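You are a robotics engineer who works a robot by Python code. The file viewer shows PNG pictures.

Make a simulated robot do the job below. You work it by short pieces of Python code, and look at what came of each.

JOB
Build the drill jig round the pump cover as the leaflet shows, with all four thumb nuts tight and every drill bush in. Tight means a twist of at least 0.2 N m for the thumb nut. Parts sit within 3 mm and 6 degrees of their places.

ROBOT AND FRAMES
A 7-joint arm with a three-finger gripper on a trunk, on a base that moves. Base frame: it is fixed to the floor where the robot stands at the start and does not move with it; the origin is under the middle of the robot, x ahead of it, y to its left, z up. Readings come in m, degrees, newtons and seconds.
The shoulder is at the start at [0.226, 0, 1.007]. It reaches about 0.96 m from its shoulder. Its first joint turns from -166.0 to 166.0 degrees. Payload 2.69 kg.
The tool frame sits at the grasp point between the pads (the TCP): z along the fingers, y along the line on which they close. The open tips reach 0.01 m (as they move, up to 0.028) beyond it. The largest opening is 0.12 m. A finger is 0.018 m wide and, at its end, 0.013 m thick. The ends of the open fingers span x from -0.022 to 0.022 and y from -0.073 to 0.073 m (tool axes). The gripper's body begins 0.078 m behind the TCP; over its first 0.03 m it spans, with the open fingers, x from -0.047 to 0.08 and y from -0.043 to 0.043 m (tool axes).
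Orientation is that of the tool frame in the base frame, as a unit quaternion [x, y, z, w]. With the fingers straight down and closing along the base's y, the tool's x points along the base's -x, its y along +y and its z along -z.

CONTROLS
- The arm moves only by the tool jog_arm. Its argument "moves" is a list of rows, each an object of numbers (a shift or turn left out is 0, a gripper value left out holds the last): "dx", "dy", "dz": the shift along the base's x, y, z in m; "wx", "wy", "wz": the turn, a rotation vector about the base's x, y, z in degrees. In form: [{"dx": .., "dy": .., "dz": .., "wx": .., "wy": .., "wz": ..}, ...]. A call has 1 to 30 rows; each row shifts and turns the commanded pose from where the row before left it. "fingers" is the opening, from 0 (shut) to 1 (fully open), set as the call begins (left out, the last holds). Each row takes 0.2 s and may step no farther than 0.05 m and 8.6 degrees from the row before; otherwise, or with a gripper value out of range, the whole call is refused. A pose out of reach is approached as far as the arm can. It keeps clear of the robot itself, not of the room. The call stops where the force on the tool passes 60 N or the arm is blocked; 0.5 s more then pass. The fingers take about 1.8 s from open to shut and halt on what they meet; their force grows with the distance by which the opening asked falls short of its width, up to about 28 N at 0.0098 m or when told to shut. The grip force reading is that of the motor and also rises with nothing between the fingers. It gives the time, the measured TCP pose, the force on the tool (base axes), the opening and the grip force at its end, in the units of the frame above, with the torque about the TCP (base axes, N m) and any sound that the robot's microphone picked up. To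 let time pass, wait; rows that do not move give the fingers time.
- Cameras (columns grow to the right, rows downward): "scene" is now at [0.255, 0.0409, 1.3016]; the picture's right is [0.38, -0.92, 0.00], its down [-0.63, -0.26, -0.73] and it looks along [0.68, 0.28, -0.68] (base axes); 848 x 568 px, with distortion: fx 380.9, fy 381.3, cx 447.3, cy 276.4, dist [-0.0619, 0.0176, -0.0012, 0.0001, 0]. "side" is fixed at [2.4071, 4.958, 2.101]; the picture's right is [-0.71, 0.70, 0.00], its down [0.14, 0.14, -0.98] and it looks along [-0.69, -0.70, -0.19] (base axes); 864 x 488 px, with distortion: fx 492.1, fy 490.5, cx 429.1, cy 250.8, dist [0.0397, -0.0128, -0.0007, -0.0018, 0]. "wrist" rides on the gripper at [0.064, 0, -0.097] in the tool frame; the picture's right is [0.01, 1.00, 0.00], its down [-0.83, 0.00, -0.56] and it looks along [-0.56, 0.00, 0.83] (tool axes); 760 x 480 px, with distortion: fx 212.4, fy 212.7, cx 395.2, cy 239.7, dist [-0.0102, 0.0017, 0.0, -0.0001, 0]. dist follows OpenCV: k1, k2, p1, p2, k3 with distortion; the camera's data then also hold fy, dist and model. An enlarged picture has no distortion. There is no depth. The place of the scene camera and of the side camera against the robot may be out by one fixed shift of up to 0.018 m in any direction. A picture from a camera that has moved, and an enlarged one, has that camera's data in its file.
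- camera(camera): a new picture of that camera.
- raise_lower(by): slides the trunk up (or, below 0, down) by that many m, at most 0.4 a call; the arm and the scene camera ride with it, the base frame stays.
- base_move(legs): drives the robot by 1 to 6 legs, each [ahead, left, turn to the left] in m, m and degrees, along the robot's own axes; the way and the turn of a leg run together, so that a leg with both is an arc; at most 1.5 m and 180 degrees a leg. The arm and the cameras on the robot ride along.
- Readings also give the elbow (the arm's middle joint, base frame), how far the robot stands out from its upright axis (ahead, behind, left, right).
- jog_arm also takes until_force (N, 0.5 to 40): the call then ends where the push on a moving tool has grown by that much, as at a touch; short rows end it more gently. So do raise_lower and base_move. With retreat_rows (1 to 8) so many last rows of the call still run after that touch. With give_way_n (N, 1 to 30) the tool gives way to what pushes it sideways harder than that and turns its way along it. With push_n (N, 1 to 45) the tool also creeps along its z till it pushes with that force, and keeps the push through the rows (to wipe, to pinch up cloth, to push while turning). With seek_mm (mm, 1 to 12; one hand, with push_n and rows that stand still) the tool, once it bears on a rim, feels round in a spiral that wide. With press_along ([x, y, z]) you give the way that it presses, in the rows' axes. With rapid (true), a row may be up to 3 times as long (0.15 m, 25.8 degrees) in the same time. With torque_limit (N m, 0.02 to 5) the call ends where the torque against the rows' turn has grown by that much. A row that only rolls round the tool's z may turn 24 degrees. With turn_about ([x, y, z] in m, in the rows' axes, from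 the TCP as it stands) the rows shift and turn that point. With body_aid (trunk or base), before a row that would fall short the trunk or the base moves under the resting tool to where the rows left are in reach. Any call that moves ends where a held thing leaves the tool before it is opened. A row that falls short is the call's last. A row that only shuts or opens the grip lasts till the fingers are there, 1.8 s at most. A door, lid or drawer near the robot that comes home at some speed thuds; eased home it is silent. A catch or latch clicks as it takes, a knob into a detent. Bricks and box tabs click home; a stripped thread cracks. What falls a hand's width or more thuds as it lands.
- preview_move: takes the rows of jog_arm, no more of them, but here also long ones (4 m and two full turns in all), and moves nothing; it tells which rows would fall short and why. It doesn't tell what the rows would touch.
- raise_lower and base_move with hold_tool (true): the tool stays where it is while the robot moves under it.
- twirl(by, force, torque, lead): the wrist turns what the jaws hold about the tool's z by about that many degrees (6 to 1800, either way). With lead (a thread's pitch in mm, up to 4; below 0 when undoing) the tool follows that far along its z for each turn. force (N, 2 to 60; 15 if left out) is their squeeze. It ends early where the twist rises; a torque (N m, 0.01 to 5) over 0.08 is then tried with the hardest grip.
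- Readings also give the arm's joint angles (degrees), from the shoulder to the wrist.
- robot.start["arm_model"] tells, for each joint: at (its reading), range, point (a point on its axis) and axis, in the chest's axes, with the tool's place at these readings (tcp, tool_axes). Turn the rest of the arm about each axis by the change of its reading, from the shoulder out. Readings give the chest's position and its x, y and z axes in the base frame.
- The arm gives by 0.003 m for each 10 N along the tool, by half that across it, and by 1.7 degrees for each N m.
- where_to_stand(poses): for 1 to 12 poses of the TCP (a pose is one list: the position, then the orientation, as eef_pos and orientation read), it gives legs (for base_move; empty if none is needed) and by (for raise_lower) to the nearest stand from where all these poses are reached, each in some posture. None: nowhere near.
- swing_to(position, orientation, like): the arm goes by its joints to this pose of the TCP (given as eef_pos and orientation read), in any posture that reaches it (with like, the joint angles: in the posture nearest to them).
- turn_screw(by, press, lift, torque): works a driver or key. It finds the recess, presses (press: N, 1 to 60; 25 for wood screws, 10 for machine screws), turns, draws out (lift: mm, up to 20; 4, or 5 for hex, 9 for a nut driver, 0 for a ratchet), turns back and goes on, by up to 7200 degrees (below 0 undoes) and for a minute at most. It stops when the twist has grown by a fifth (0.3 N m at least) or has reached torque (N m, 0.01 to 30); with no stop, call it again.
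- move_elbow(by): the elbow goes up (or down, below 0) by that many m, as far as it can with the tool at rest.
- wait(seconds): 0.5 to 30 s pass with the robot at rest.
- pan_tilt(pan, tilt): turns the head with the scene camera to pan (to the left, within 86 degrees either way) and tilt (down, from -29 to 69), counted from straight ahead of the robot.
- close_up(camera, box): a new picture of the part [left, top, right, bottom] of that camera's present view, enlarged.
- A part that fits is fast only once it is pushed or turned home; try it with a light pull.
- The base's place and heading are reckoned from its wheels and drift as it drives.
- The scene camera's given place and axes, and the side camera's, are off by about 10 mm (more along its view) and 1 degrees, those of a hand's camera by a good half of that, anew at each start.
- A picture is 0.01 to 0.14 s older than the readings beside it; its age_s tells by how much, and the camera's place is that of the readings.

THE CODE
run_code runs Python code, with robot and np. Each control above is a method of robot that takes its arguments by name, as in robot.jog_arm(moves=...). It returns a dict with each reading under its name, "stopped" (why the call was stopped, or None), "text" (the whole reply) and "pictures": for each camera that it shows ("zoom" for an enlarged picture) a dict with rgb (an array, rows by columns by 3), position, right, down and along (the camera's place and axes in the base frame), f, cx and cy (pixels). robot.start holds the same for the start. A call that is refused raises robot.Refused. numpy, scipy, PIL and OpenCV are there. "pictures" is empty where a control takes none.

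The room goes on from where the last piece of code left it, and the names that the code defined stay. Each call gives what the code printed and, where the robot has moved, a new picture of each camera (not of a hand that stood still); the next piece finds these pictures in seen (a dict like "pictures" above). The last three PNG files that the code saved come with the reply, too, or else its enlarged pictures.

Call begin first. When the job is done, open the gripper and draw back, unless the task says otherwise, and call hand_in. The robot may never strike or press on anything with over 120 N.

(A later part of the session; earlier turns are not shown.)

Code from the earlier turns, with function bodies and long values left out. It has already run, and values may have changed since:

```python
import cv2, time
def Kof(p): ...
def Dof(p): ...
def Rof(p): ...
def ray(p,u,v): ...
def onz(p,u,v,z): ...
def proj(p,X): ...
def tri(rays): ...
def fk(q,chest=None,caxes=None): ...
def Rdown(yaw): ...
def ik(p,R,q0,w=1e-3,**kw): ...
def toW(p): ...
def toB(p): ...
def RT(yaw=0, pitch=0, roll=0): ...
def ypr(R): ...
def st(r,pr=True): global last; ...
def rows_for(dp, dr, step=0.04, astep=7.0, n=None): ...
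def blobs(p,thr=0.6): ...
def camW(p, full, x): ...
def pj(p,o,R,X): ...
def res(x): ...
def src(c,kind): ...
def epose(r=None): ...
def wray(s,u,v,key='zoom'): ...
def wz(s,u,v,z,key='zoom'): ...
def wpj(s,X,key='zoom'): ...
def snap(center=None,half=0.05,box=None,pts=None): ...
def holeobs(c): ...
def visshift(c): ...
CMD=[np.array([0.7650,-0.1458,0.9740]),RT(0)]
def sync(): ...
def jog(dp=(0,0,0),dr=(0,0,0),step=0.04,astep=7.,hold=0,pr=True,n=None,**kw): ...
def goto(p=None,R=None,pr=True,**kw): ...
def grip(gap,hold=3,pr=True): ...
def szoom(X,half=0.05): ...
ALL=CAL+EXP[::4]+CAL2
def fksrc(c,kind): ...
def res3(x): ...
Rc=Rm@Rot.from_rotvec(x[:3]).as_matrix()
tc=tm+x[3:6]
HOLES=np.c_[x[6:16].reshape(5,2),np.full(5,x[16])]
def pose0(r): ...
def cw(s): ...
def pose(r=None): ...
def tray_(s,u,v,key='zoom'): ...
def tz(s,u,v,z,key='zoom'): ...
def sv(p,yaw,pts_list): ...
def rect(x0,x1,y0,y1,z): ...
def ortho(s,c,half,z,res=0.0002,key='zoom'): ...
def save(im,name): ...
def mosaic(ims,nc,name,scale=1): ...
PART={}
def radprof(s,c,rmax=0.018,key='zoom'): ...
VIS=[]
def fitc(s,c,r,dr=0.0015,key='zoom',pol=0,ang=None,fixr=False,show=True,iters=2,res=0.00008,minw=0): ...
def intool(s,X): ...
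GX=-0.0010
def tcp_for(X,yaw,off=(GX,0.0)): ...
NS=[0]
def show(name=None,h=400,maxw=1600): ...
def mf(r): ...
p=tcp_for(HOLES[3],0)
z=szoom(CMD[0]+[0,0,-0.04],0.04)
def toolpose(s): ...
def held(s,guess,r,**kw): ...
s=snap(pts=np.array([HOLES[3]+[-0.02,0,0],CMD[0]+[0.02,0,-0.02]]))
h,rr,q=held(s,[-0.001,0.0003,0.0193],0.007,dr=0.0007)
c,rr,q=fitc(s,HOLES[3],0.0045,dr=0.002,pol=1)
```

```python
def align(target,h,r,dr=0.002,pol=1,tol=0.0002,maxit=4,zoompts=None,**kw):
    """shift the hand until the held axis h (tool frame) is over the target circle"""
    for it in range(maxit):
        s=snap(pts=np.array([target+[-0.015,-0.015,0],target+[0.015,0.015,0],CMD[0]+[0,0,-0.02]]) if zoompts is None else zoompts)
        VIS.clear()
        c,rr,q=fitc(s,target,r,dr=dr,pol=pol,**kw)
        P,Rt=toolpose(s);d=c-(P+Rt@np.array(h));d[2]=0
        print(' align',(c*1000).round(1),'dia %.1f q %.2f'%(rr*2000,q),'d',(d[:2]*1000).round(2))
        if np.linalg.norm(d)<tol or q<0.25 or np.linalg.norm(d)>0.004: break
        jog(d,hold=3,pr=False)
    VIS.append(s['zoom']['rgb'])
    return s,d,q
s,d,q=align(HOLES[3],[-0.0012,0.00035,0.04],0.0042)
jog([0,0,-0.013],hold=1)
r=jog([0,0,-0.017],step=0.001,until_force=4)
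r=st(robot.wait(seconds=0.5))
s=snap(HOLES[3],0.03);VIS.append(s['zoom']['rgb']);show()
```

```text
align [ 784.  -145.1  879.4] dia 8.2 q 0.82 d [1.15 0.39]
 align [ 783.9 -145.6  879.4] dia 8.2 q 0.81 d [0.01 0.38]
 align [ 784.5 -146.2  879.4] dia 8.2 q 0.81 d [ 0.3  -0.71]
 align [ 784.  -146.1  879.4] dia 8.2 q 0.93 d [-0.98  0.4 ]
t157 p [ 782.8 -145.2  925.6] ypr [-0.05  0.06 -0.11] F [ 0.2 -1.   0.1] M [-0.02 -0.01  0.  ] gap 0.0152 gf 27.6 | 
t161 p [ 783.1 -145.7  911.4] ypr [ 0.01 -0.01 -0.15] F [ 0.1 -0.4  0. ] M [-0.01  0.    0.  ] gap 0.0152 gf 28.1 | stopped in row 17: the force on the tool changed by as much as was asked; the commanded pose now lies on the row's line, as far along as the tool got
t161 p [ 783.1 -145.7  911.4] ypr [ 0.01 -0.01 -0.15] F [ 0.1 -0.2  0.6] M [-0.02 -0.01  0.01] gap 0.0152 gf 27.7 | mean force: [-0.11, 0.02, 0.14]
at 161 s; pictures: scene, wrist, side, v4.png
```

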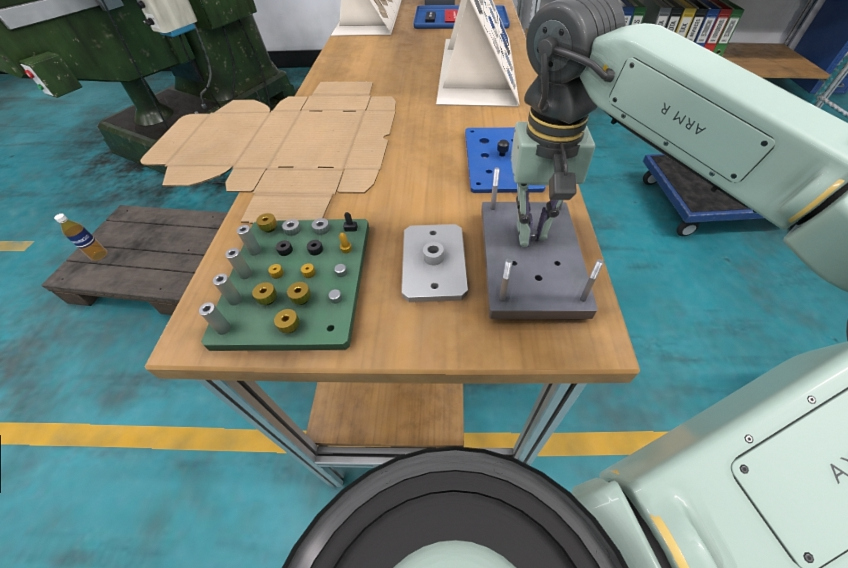

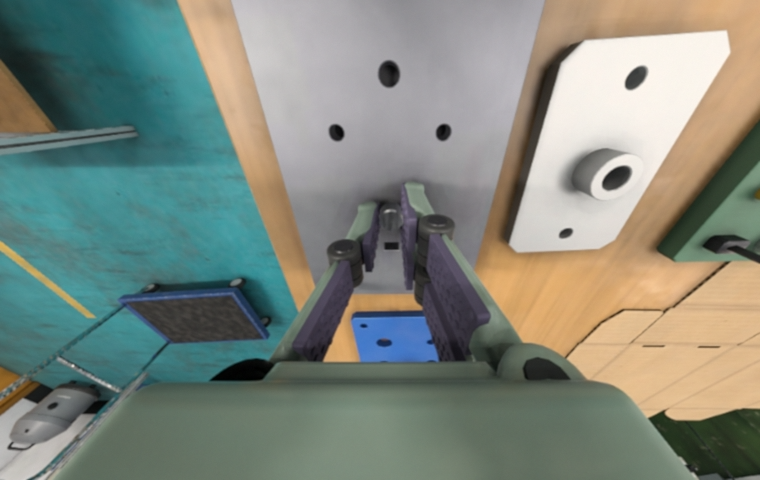

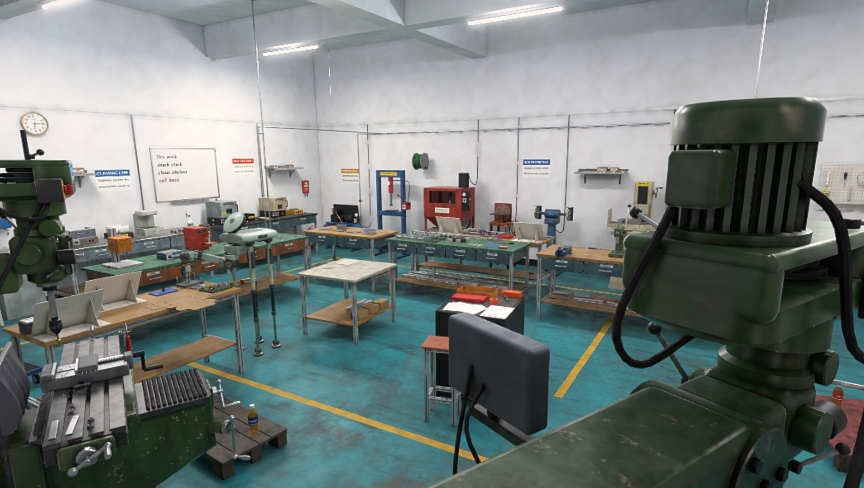

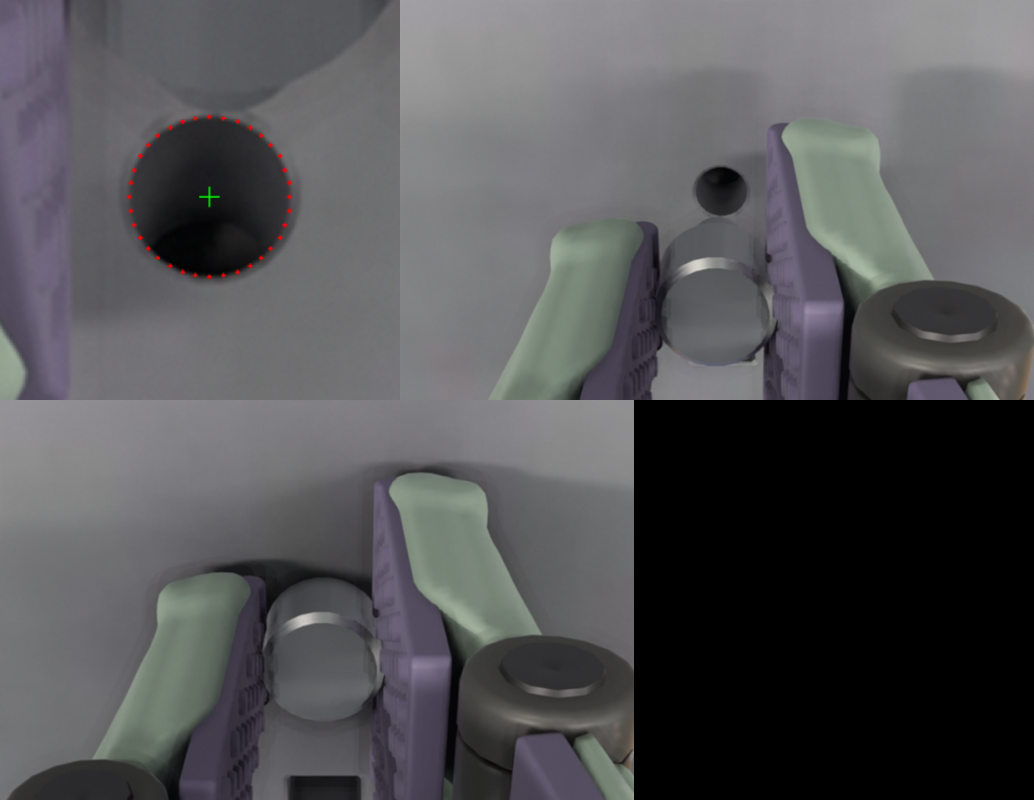

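```python
def press(d=0.002):
    r=jog([0,0,-d],step=0.001,hold=3)
    return r
press(0.0025)
jog([0,0,0.0015],hold=1,pr=False)
grip(0.026,hold=3)
jog([0,0,0.04],step=0.01,hold=3)
s=snap(HOLES.mean(0),0.06);VIS.append(s['zoom']['rgb'])
c,rr,q=fitc(s,HOLES[3]+[0,0,0.011],0.008,dr=0.001);print(c*1000,rr*2000,q)
z=szoom(HOLES[3],0.04);VIS.append(z['rgb']);show()
```

```text
t162 p [ 782.9 -145.5  910.9] ypr [ 0.09 -0.03 -0.16] F [-0.4  0.6  5.4] M [ 0.03 -0.02  0.02] gap 0.0152 gf 27.8 | mean force: [0.35, -0.56, 4.67]
t164 p [ 783.  -145.4  910.2] ypr [-0.03 -0.01 -0.12] F [0.8 0.2 0.4] M [-0.03  0.03  0.01] gap 0.0261 gf 0.1 | mean force: [0.2, 0.03, 0.77]
t166 p [ 782.5 -146.   950.3] ypr [-0.11 -0.02 -0.22] F [-0.4 -0.2 -0.1] M [ 0.01 -0.04 -0.01] gap 0.0261 gf 0.0 | mean force: [-0.02, -0.2, 0.48]
[ 783.8498 -146.0345  890.3937] 16.06389036120208 0.75
at 166 s; pictures: scene, wrist, side, v5.png
```

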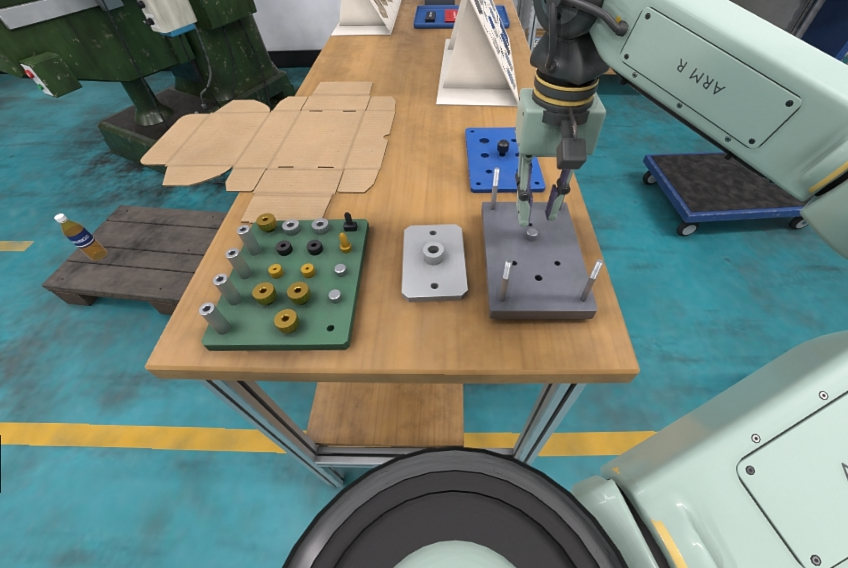

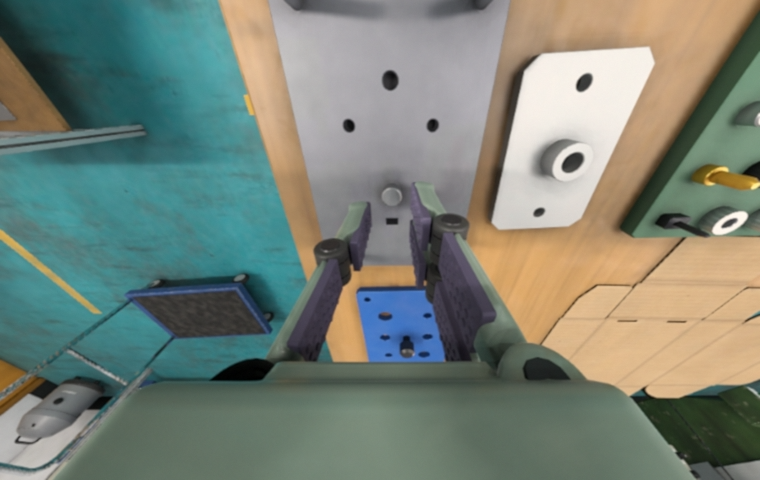

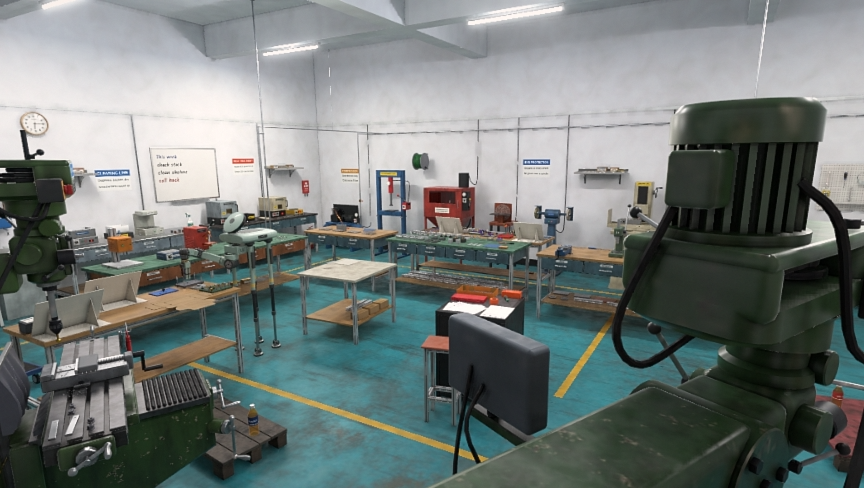

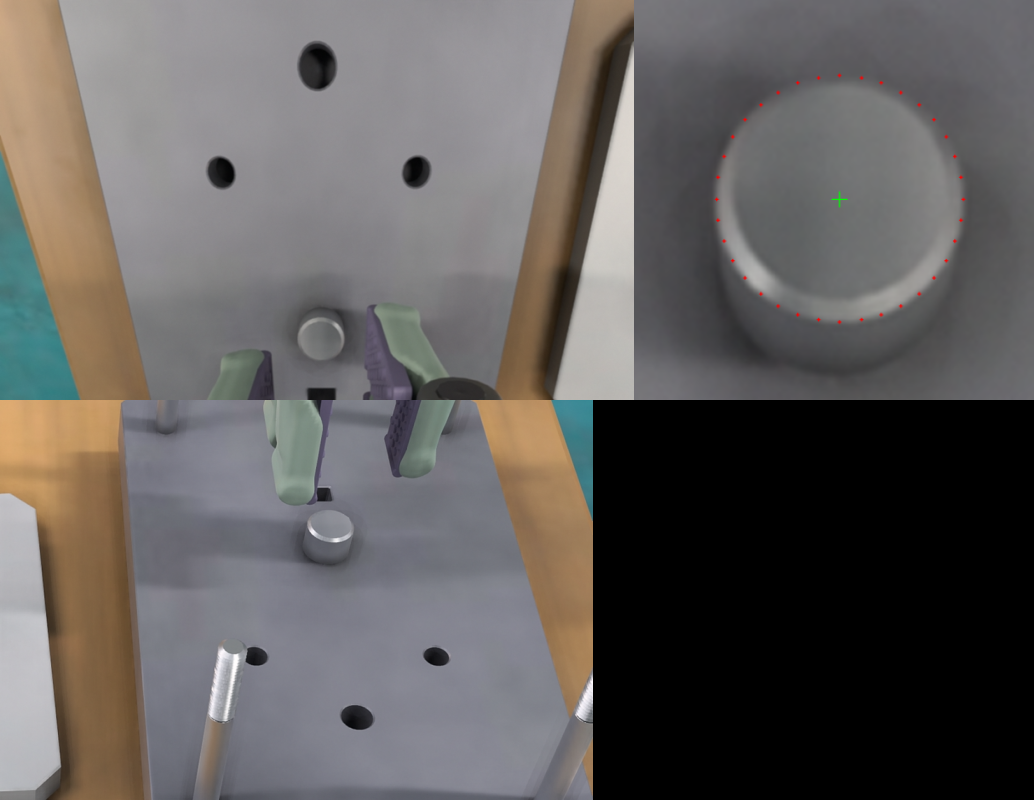

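```python
ZSAFE=1.01
def travel(p,yaw,zs=None,fingers=None):
    zs=zs or ZSAFE
    q=CMD[0].copy()
    if q[2]<zs-0.002:
        q[2]=zs;goto(q,pr=False)
    q=np.array([p[0],p[1],zs])
    kw={} if fingers is None else {'fingers':fingers/0.12}
    y0=ypr(CMD[1])[0]
    if y0>60: y0-=360
    if abs(yaw-y0)>170:
        goto((CMD[0]+q)/2,RT((yaw+y0)/2),pr=False,**kw)
    goto(q,RT(yaw),pr=False,**kw)
def pick(X,r,yaw,ztcp,gap,hover=0.008,dr=0.001,pol=0,off=(GX,0.0002),close=0.0,**kw):
    """X: centre of a circle of radius r on the part's top"""
    X=np.array(X);p=tcp_for(X,yaw,off)
    travel(p,yaw,fingers=gap)
    p[2]=X[2]+0.028+hover;goto(p,hold=3,pr=False)
    s=snap(X,0.025)
    c,rr,q=fitc(s,X,r,dr=dr+0.0008,pol=pol,**kw)
    P,Rt=toolpose(s);d=c-(P+Rt@np.array([off[0],off[1],0.03]));d[2]=0
    print(' pick',(c*1000).round(1),'dia %.1f q %.2f'%(rr*2000,q),'d',(d[:2]*1000).round(2))
    if q<0.3 or np.linalg.norm(d)>0.003:
        VIS.append(s['zoom']['rgb']);raise RuntimeError('unsure pick')
    d[2]=ztcp-CMD[0][2]
    r_=jog(d,step=0.004,until_force=5,hold=2)
    if r_['stopped']: raise RuntimeError('touched')
    grip(close,hold=5)
    s=snap(X,0.025)
    c,rr,q=fitc(s,c,r,dr=dr,pol=pol,**kw);h=intool(s,c)
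    print(' held',(h*1000).round(2),'dia %.1f q %.2f'%(rr*2000,q))
    return h,s
def approach(T,r,h,zs,dr=0.002,pol=1,tipz=0.04,**kw):
    """measure at each height in zs[:-1], correcting on the way down to the next"""
    T=np.array(T)
    goto([CMD[0][0],CMD[0][1],zs[0]],hold=3,pr=False)
    for zn in zs[1:]:
        s=snap(pts=np.array([T+[-0.015,-0.015,0],T+[0.015,0.015,0],T+[0.015,-0.015,0],T+[-0.015,0.015,0],CMD[0]+[0,0,-0.02]]))
        c,rr,q=fitc(s,T,r,dr=dr,pol=pol,**kw)
        P,Rt=toolpose(s);d=c-(P+Rt@np.array([h[0],h[1],tipz]));d[2]=0
        print(' align',(c*1000).round(1),'dia %.1f q %.2f'%(rr*2000,q),'d',(d[:2]*1000).round(2))
        if q<0.25 or np.linalg.norm(d)>0.004:
            VIS.append(s['zoom']['rgb']);raise RuntimeError('unsure align')
        d[2]=zn-CMD[0][2]
        jog(d,step=0.006,hold=3,pr=False)
    return s
def insert(zseat,F=4,extra=0.004):
    r=jog([0,0,zseat-extra-CMD[0][2]],step=0.001,until_force=F)
    z=pose()[0][2]
    ok=abs(z-zseat)<0.0022
    print(' insert z %.1f want %.1f'%(z*1000,zseat*1000),ok)
    return ok
def release(gap,up=0.04,pr=0.002):
    if pr:
        press(pr);jog([0,0,pr*0.6],hold=1,pr=False)
    grip(gap,hold=3,pr=False)
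    jog([0,0,up],step=0.01,hold=3,pr=False)
def do_button(name,T):
    X=PART[name].copy();X[2]=0.877
    h,s=pick(X,0.008,-90,0.8968,0.028)
    jog([0,0,0.024],step=0.003,pr=False)
    travel(tcp_for(T,-90,h),-90)
    approach(T,0.0042,h,[0.955,0.942,0.925])
    ok=insert(0.9107)
    if ok: release(0.026)
    s=snap(T,0.04);VIS.append(s['zoom']['rgb'])
    return ok
try: do_button('btn2',HOLES[1])
finally: show(h=300)
```

```text
pick [680.7 124.1 877. ] dia 16.0 q 1.00 d [0.64 0.12]
t172 p [680.9 124.9 896.5] ypr [-90.03   0.05   0.  ] F [ 0.3  0.4 -0.1] M [-0.   -0.02  0.02] gap 0.0277 gf 0.1 | mean force: [0.11, -0.22, -0.46]
t174 p [680.9 124.9 896.5] ypr [-90.03   0.05   0.  ] F [-0.1 -0.7 -0.1] M [-0.03 -0.    0.01] gap 0.0146 gf 27.7 | mean force: [-0.04, 0.12, 0.03]
 held [-0.95  0.42 19.52] dia 16.0 q 0.78
 align [ 734.3 -176.2  879.4] dia 9.2 q 0.76 d [ 0.35 -0.18]
 align [ 734.2 -176.8  879.4] dia 9.2 q 0.91 d [0.11 0.6 ]
t187 p [ 733.6 -174.6  910.5] ypr [-89.88  -0.04  -0.04] F [-0.   0.3  0.7] M [ 0.01 -0.01 -0.02] gap 0.0146 gf 27.9 | stopped in row 18: the force on the tool changed by as much as was asked; the commanded pose now lies on the row's line, as far along as the tool got
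 insert z 910.5 want 910.7 True
t188 p [ 733.6 -175.4  910.2] ypr [-90.09  -0.02   0.01] F [-0.  -0.1  5.2] M [-0.01 -0.03 -0.03] gap 0.0146 gf 28.1 | mean force: [0.09, -0.08, 5.11]
at 192 s; pictures: scene, wrist, side, v6.png
```

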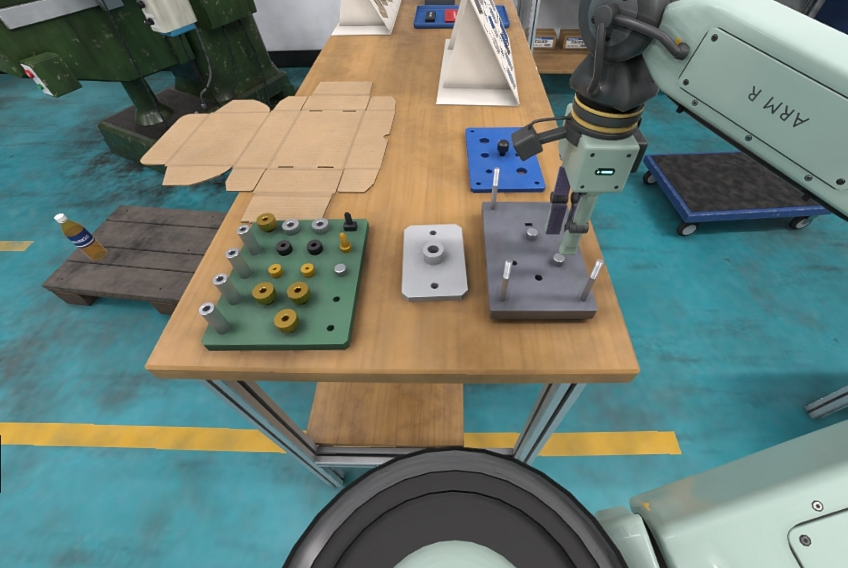

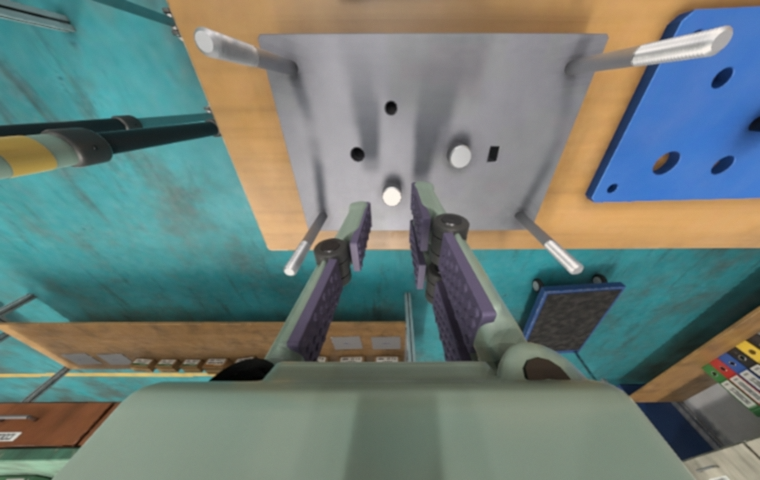

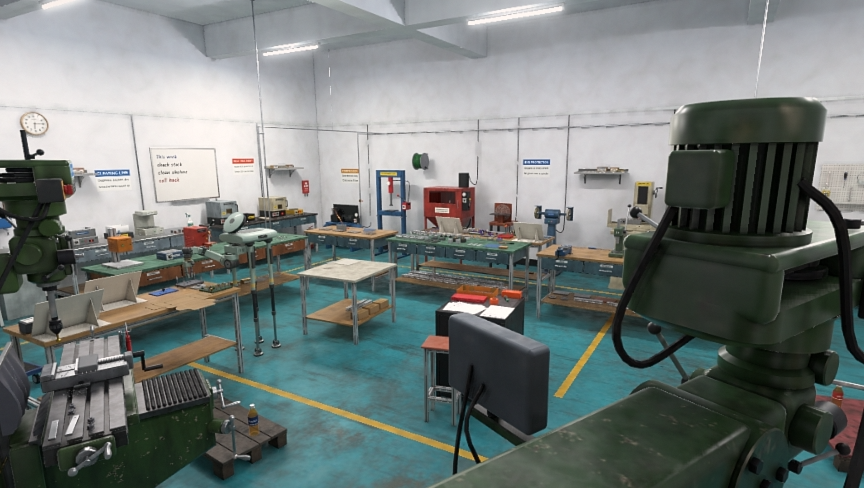

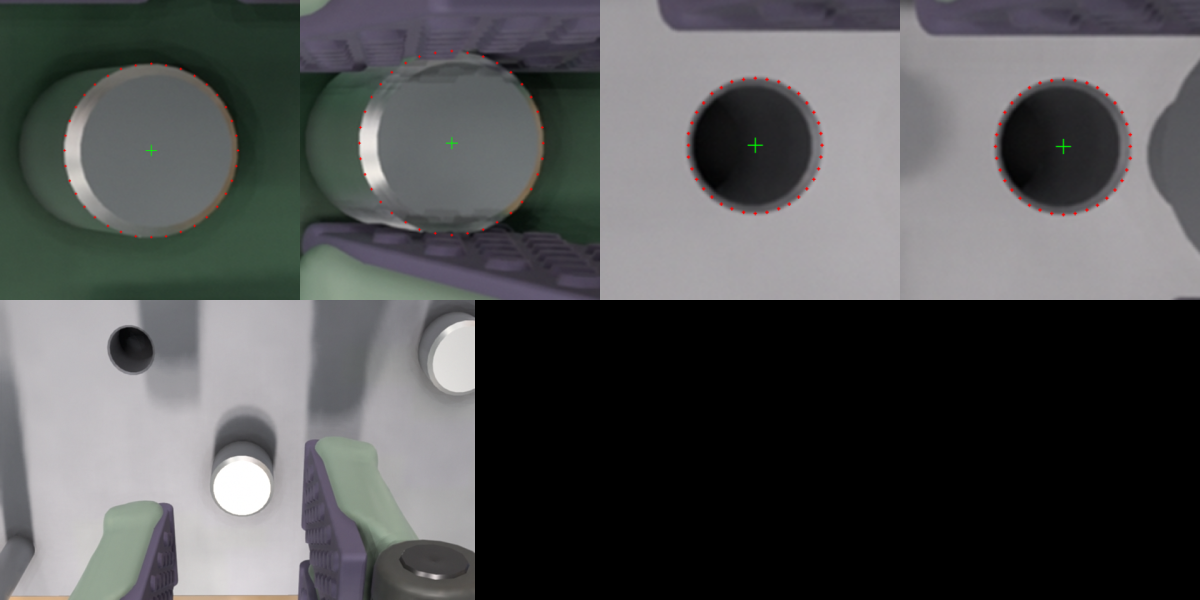

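```python
try:
    ok=do_button('btn3',HOLES[2])
finally: show(h=300)
if ok:
    PV=[]
    travel([0.795,0.127],0,fingers=0.08)
    goto([0.795,0.127,0.945],hold=3)
    PV.append(snap([0.8158,0.1275,0.88],0.025));PV.append(snap([0.771,0.1265,0.885],0.025))
    goto([0.795,0.127,0.96]);goto([0.795,0.127,0.96],RT(-90),hold=3)
    PV.append(snap([0.8158,0.1275,0.88],0.025));PV.append(snap([0.771,0.1265,0.885],0.025))
    for s in PV: VIS.append(s['zoom']['rgb'])
    show(h=479)
```

```text
pick [725.5 124.9 877. ] dia 16.0 q 0.99 d [-1.   -1.58]
t197 p [724.8 124.9 897.1] ypr [-90.11   0.04   0.17] F [-0.   1.1 -0.3] M [0.01 0.01 0.03] gap 0.0272 gf 0.0 | mean force: [0.29, 0.0, 0.22]
t199 p [724.2 124.9 896.9] ypr [-90.02   0.     0.17] F [ 0.4  0.5 -0.3] M [-0.01 -0.01 -0.02] gap 0.015 gf 28.2 | mean force: [0.29, 0.13, 0.15]
 held [-0.12  0.41 19.87] dia 16.0 q 0.81
 align [ 733.8 -115.8  879.4] dia 9.2 q 0.82 d [-0.4  -0.45]
 align [ 733.6 -116.2  879.4] dia 9.2 q 0.84 d [0.16 0.16]
t210 p [ 733.2 -116.5  920.9] ypr [-90.08   0.     0.08] F [-0.2  0.  -0.3] M [0.01 0.03 0.  ] gap 0.015 gf 27.9 | stopped in row 6: the force on the tool changed by as much as was asked; the commanded pose now lies on the row's line, as far along as the tool got
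 insert z 920.9 want 910.7 False
at 210 s; pictures: scene, wrist, side, v7.png
```

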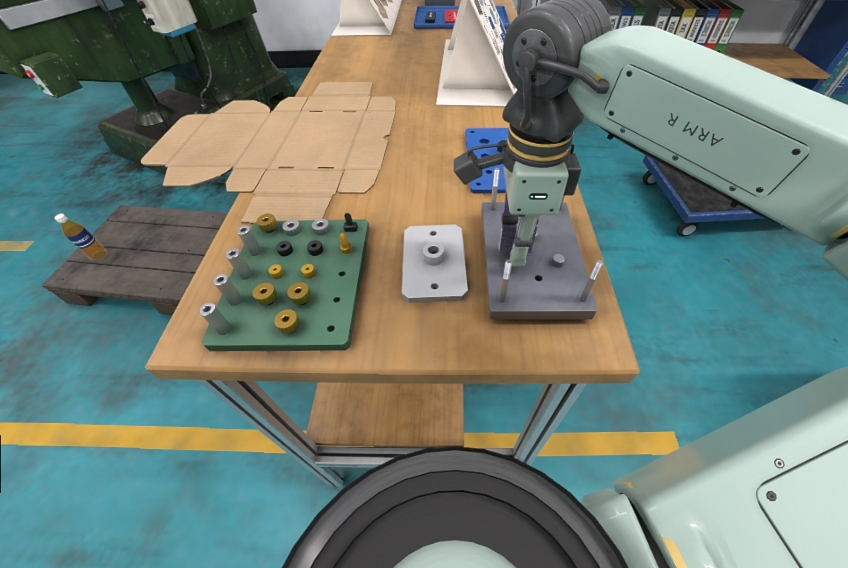

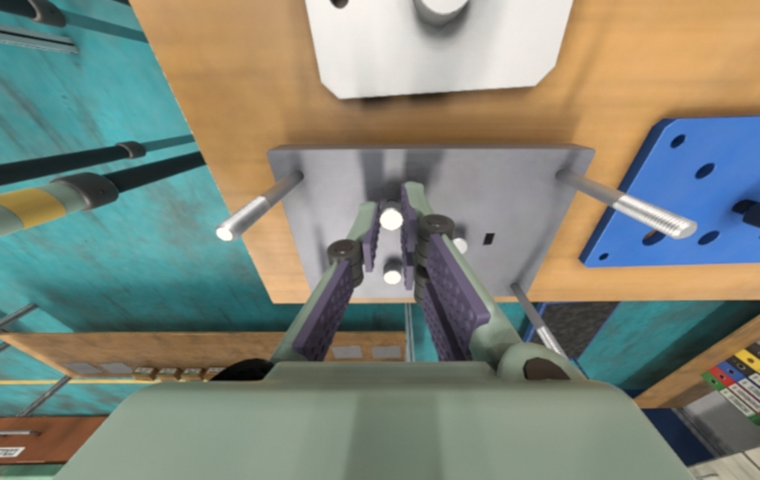

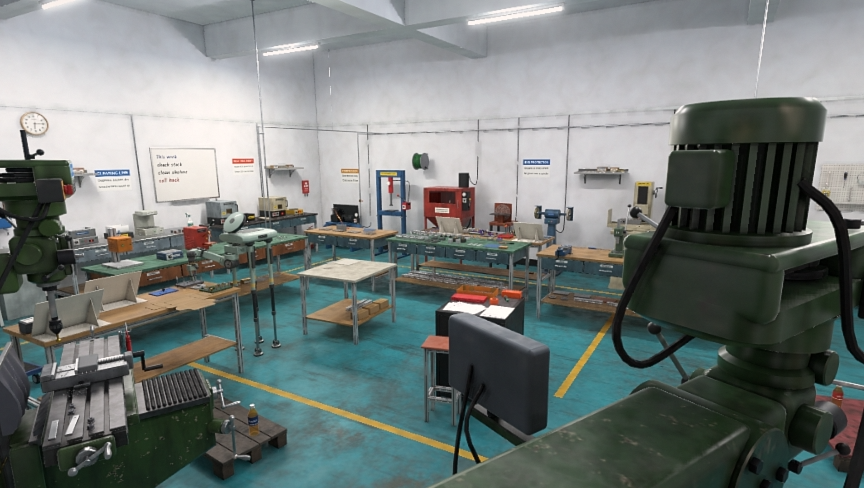

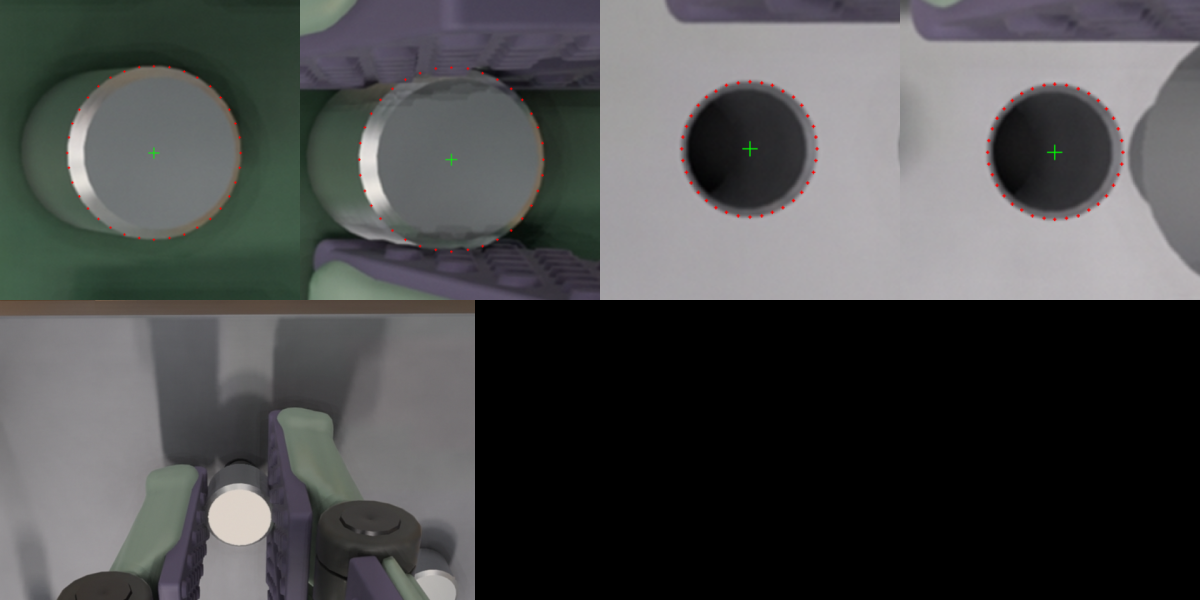

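```python
s=snap(HOLES[2]+[0,0,0.01],0.015)
h,rr,q=held(s,[-0.001,0.0003,0.0199],0.008,dr=0.001);print('held',h*1000,rr*2000,q)
h2,rr,q=held(s,[-0.001,0.0003,0.0189],0.007,dr=0.0009);print('held',h2*1000,rr*2000,q)
VIS.append(ortho(s,HOLES[2],0.012,HOLES[2,2],0.00006))
VIS.append(s['zoom']['rgb']);show()
```

```text
held [-0.7001  0.4235 19.9002] 14.204499597354097 1.0
held [-0.16    0.4397 18.9002] 14.0863630761294 1.0
at 210 s; pictures: v8.png
```

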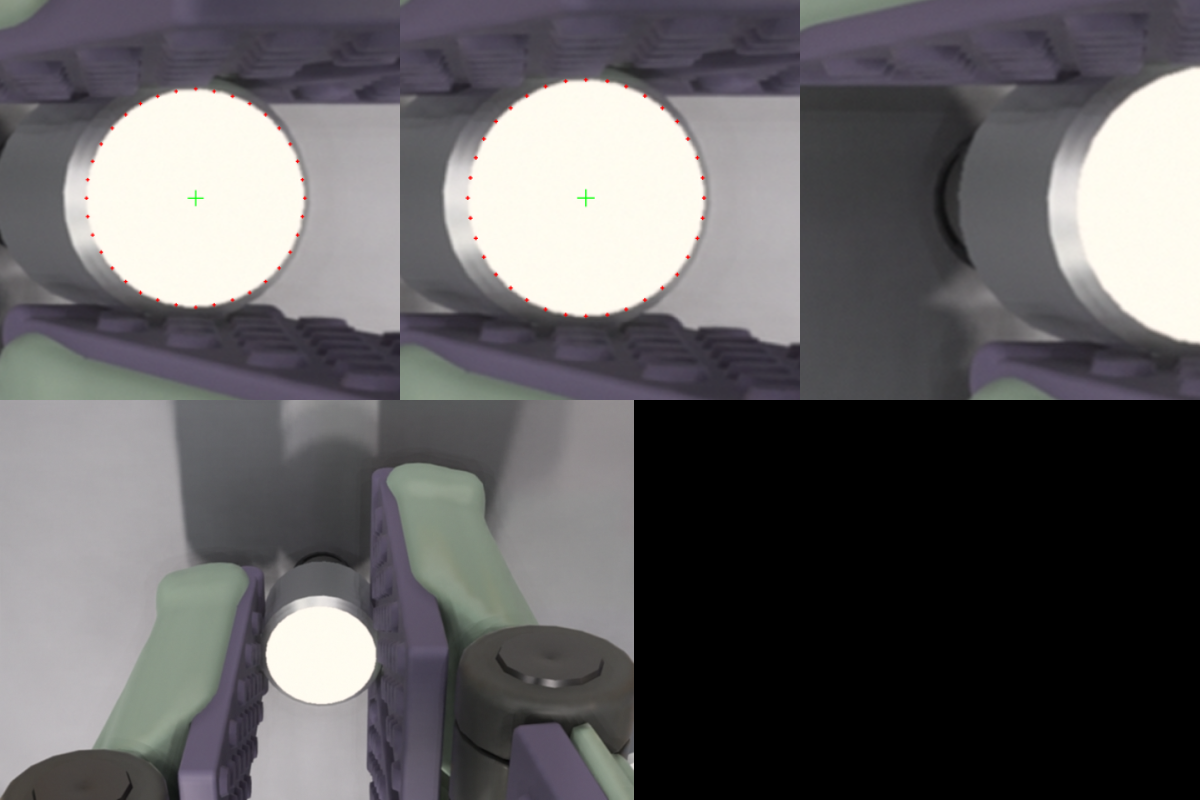

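```python
r=jog([0,0,-0.0025],step=0.001,hold=4)
print(mf(r))
```

```text
t211 p [ 733.2 -116.5  919. ] ypr [-90.06   0.07   0.05] F [ 0.3  0.2 -0.3] M [-0.01  0.03  0.03] gap 0.015 gf 27.4 | mean force: [0.06, 0.04, 0.06]
[0.0676 0.025  0.06  ]
at 211 s; pictures: scene, wrist, side
```

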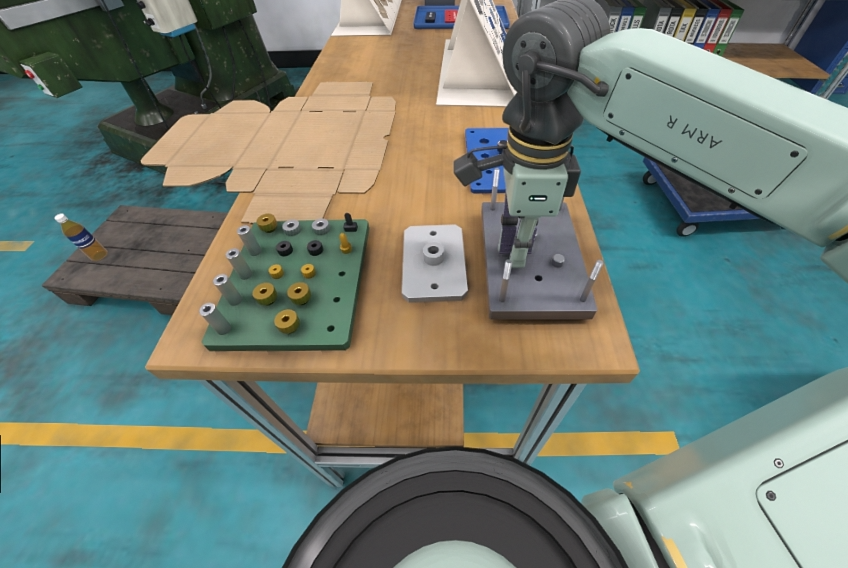

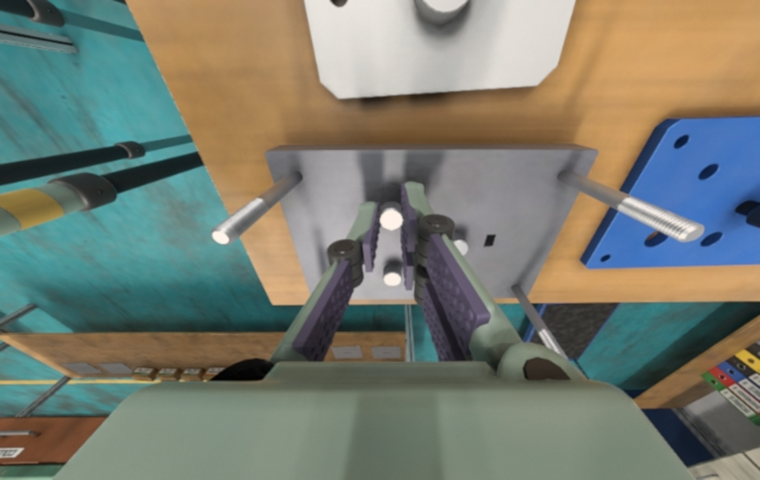

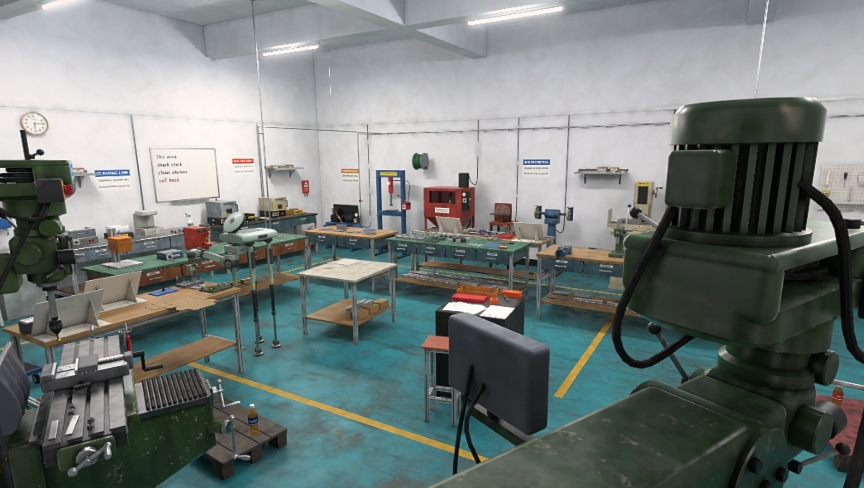

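```python
def insert(zseat,F=4,extra=0.004,tries=2,tol=0.0022):
    for k in range(tries+1):
        r=jog([0,0,zseat-extra-CMD[0][2]],step=0.001,until_force=F)
        z=pose()[0][2]
        ok=abs(z-zseat)<tol
        print(' insert z %.1f want %.1f'%(z*1000,zseat*1000),ok)
        if ok or z<zseat or k==tries: return ok
        r=jog([0,0,-0.002],step=0.001,hold=4)
        if mf(r)[2]>2.5:
            jog([0,0,0.002],hold=2,pr=False);return False
ok=insert(0.9107)
if ok:
    release(0.026)
    s=snap(HOLES.mean(0),0.06);VIS.append(s['zoom']['rgb']);show()
    PV=[]
    travel([0.795,0.127],0,fingers=0.08)
    goto([0.795,0.127,0.945],hold=3)
    PV.append(snap([0.8158,0.1275,0.88],0.025));PV.append(snap([0.771,0.1265,0.885],0.025))
    goto([0.795,0.127,0.96]);goto([0.795,0.127,0.96],RT(-90),hold=3)
    PV.append(snap([0.8158,0.1275,0.88],0.025));PV.append(snap([0.771,0.1265,0.885],0.025))
    for s in PV: VIS.append(s['zoom']['rgb'])
    show(h=479)
```

```text
t214 p [ 733.5 -116.3  910.5] ypr [-90.04   0.01   0.1 ] F [0.4 0.2 0.3] M [-0.01 -0.01 -0.01] gap 0.015 gf 28.0 | stopped in row 12: the force on the tool changed by as much as was asked; the commanded pose now lies on the row's line, as far along as the tool got
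 insert z 910.5 want 910.7 True
t215 p [ 733.4 -116.1  910.2] ypr [-90.04   0.11   0.08] F [ 0.4 -0.8  4.6] M [0.01 0.03 0.  ] gap 0.015 gf 27.6 | mean force: [-0.08, -0.39, 5.2]
t224 p [795.  127.1 945.8] ypr [ 0.04 -0.19  0.04] F [ 0.3 -0.4  0.3] M [-0.01 -0.02  0.02] gap 0.0796 gf 0.1 | mean force: [-0.36, 0.3, -0.44]
t224 p [795.6 127.8 961.2] ypr [-0.02 -0.18  0.04] F [-1.   0.1 -0.5] M [ 0.    0.   -0.02] gap 0.0796 gf 0.0 | 
t228 p [795.3 127.2 960.2] ypr [-89.98  -0.12  -0.02] F [0.8 0.7 0.4] M [-0.04  0.05  0.  ] gap 0.0796 gf 0.1 | mean force: [0.0, -0.07, 0.13]
at 228 s; pictures: scene, wrist, side, v9.png, v10.png
```

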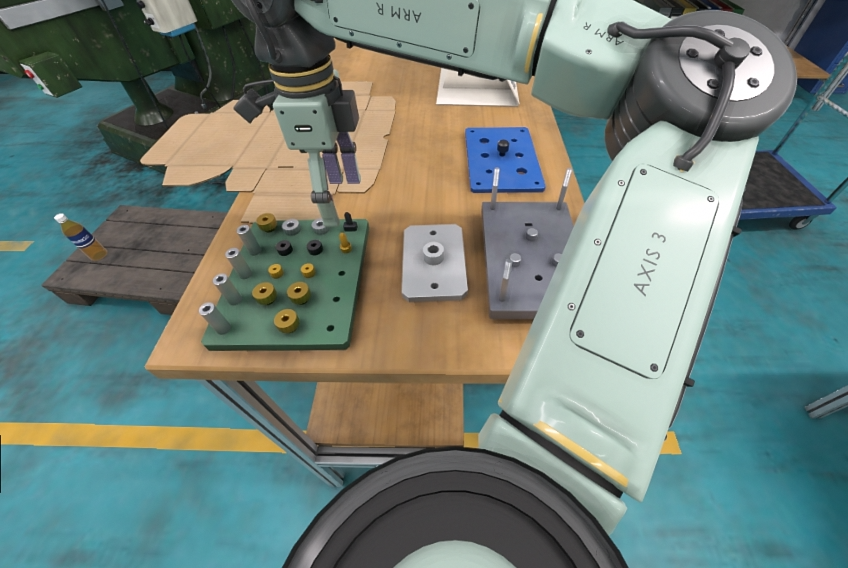

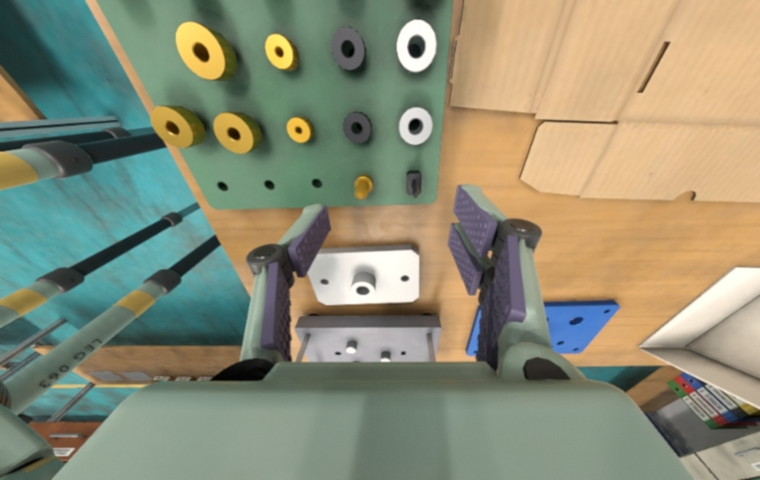

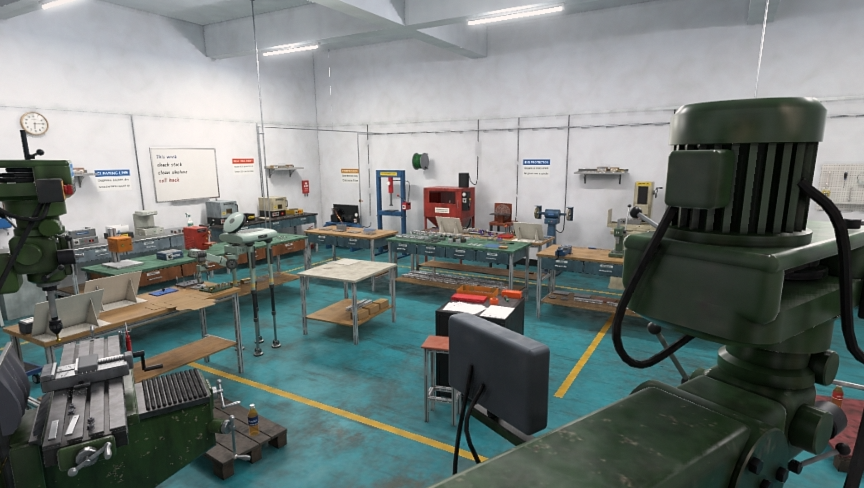

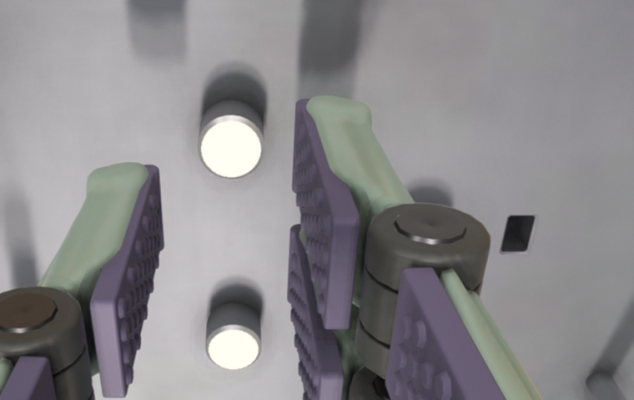

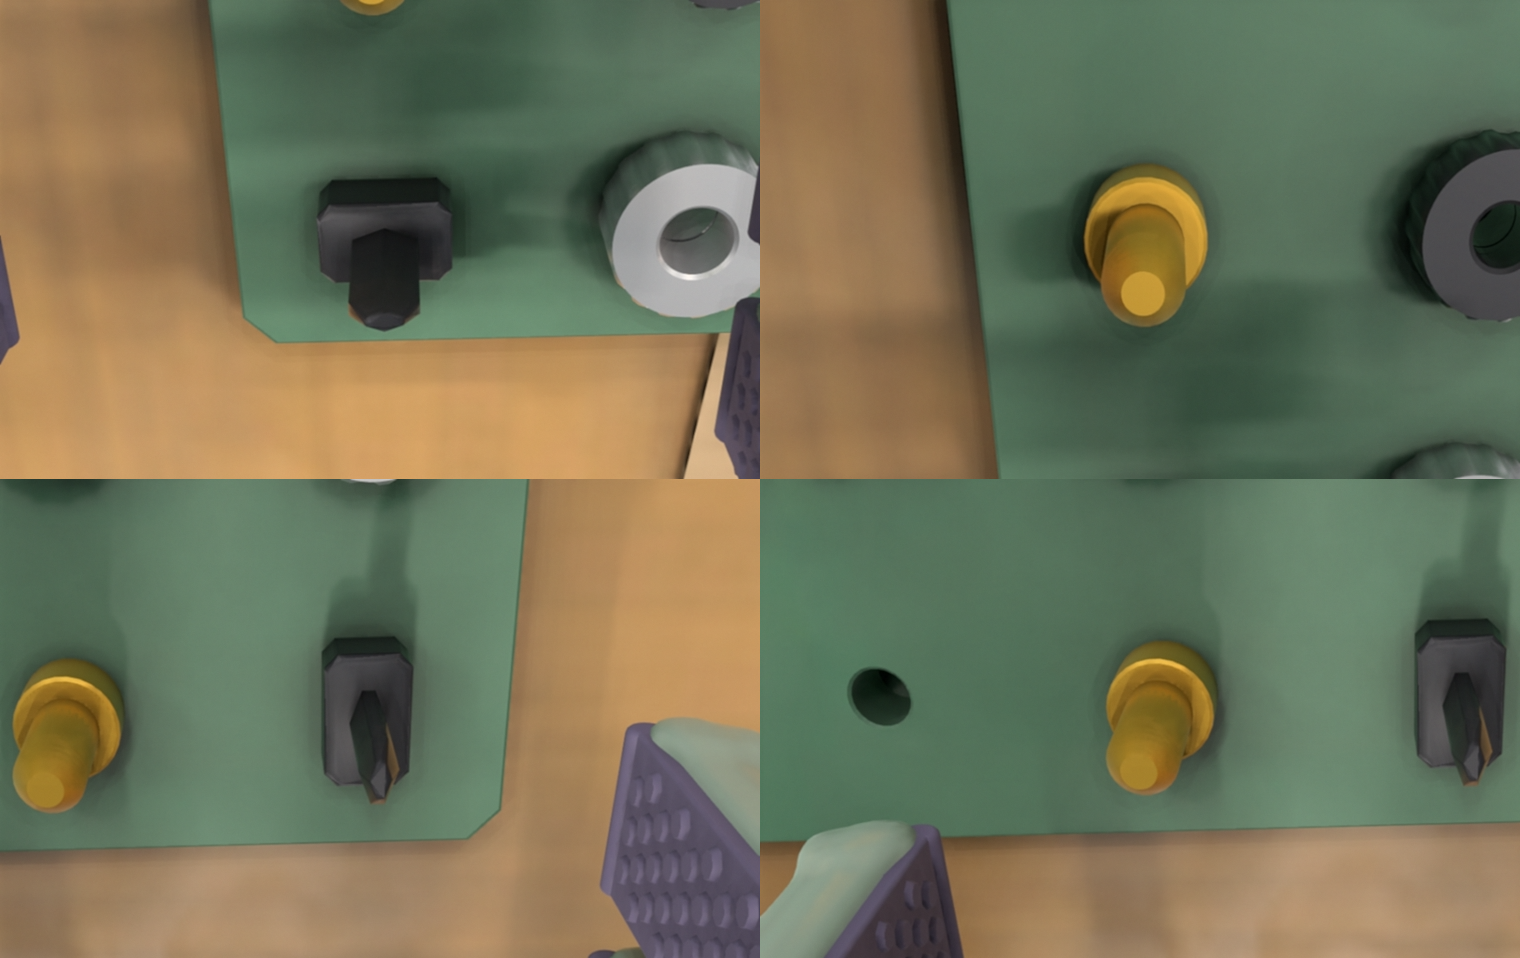

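```python
# round pin top and collar
X,e=tri([wray(PV[1],1143-760,293),wray(PV[3],1139-760,771-479),wray(PV[2],45,790-479)]);print('rpin top',X*1000,np.array(e)*1000)
X,e=tri([wray(PV[0],385,318),wray(PV[2],379,781-479)]);print('dpin top',X*1000,np.array(e)*1000)
def grid(s,c,half,z,res=0.00006,step=0.005,key='zoom'):
    im=np.ascontiguousarray(ortho(s,c,half,z,res,key))
    hx,hy=(half,half) if np.isscalar(half) else half
    for a in np.arange(np.ceil((c[0]-hx)/step),np.floor((c[0]+hx)/step)+1)*step:
        for b in np.arange(np.ceil((c[1]-hy)/step),np.floor((c[1]+hy)/step)+1)*step:
            cv2.drawMarker(im,(int(round((c[1]+hy-b)/res)),int(round((c[0]+hx-a)/res))),(255,0,0),cv2.MARKER_CROSS,5,1)
    return im
for k in (0,2):
    VIS.append(grid(PV[k],[0.815,0.1275],0.015,0.875))
for k in (1,3):
    c,rr,q=fitc(PV[k],[0.7705,0.126,0.875],0.008,dr=0.0015);print(c*1000,rr*2000,q)
VIS.append(grid(ALL[-3],HOLES[4],0.015,HOLES[4,2]))
VIS.append(grid(ALL[-1],HOLES[4],0.015,HOLES[4,2]))
show(h=500)
```

```text
rpin top [770.5753 126.9098 900.637 ] [0.4377 0.2389 0.2235]
dpin top [814.9865 128.072  900.236 ] [0.1085 0.1085]
[771.4558 126.5135 875.    ] 16.098666933643695 0.8083333333333333
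[770.1045 126.2971 875.    ] 16.093569575657078 0.8
at 228 s; pictures: v11.png
```

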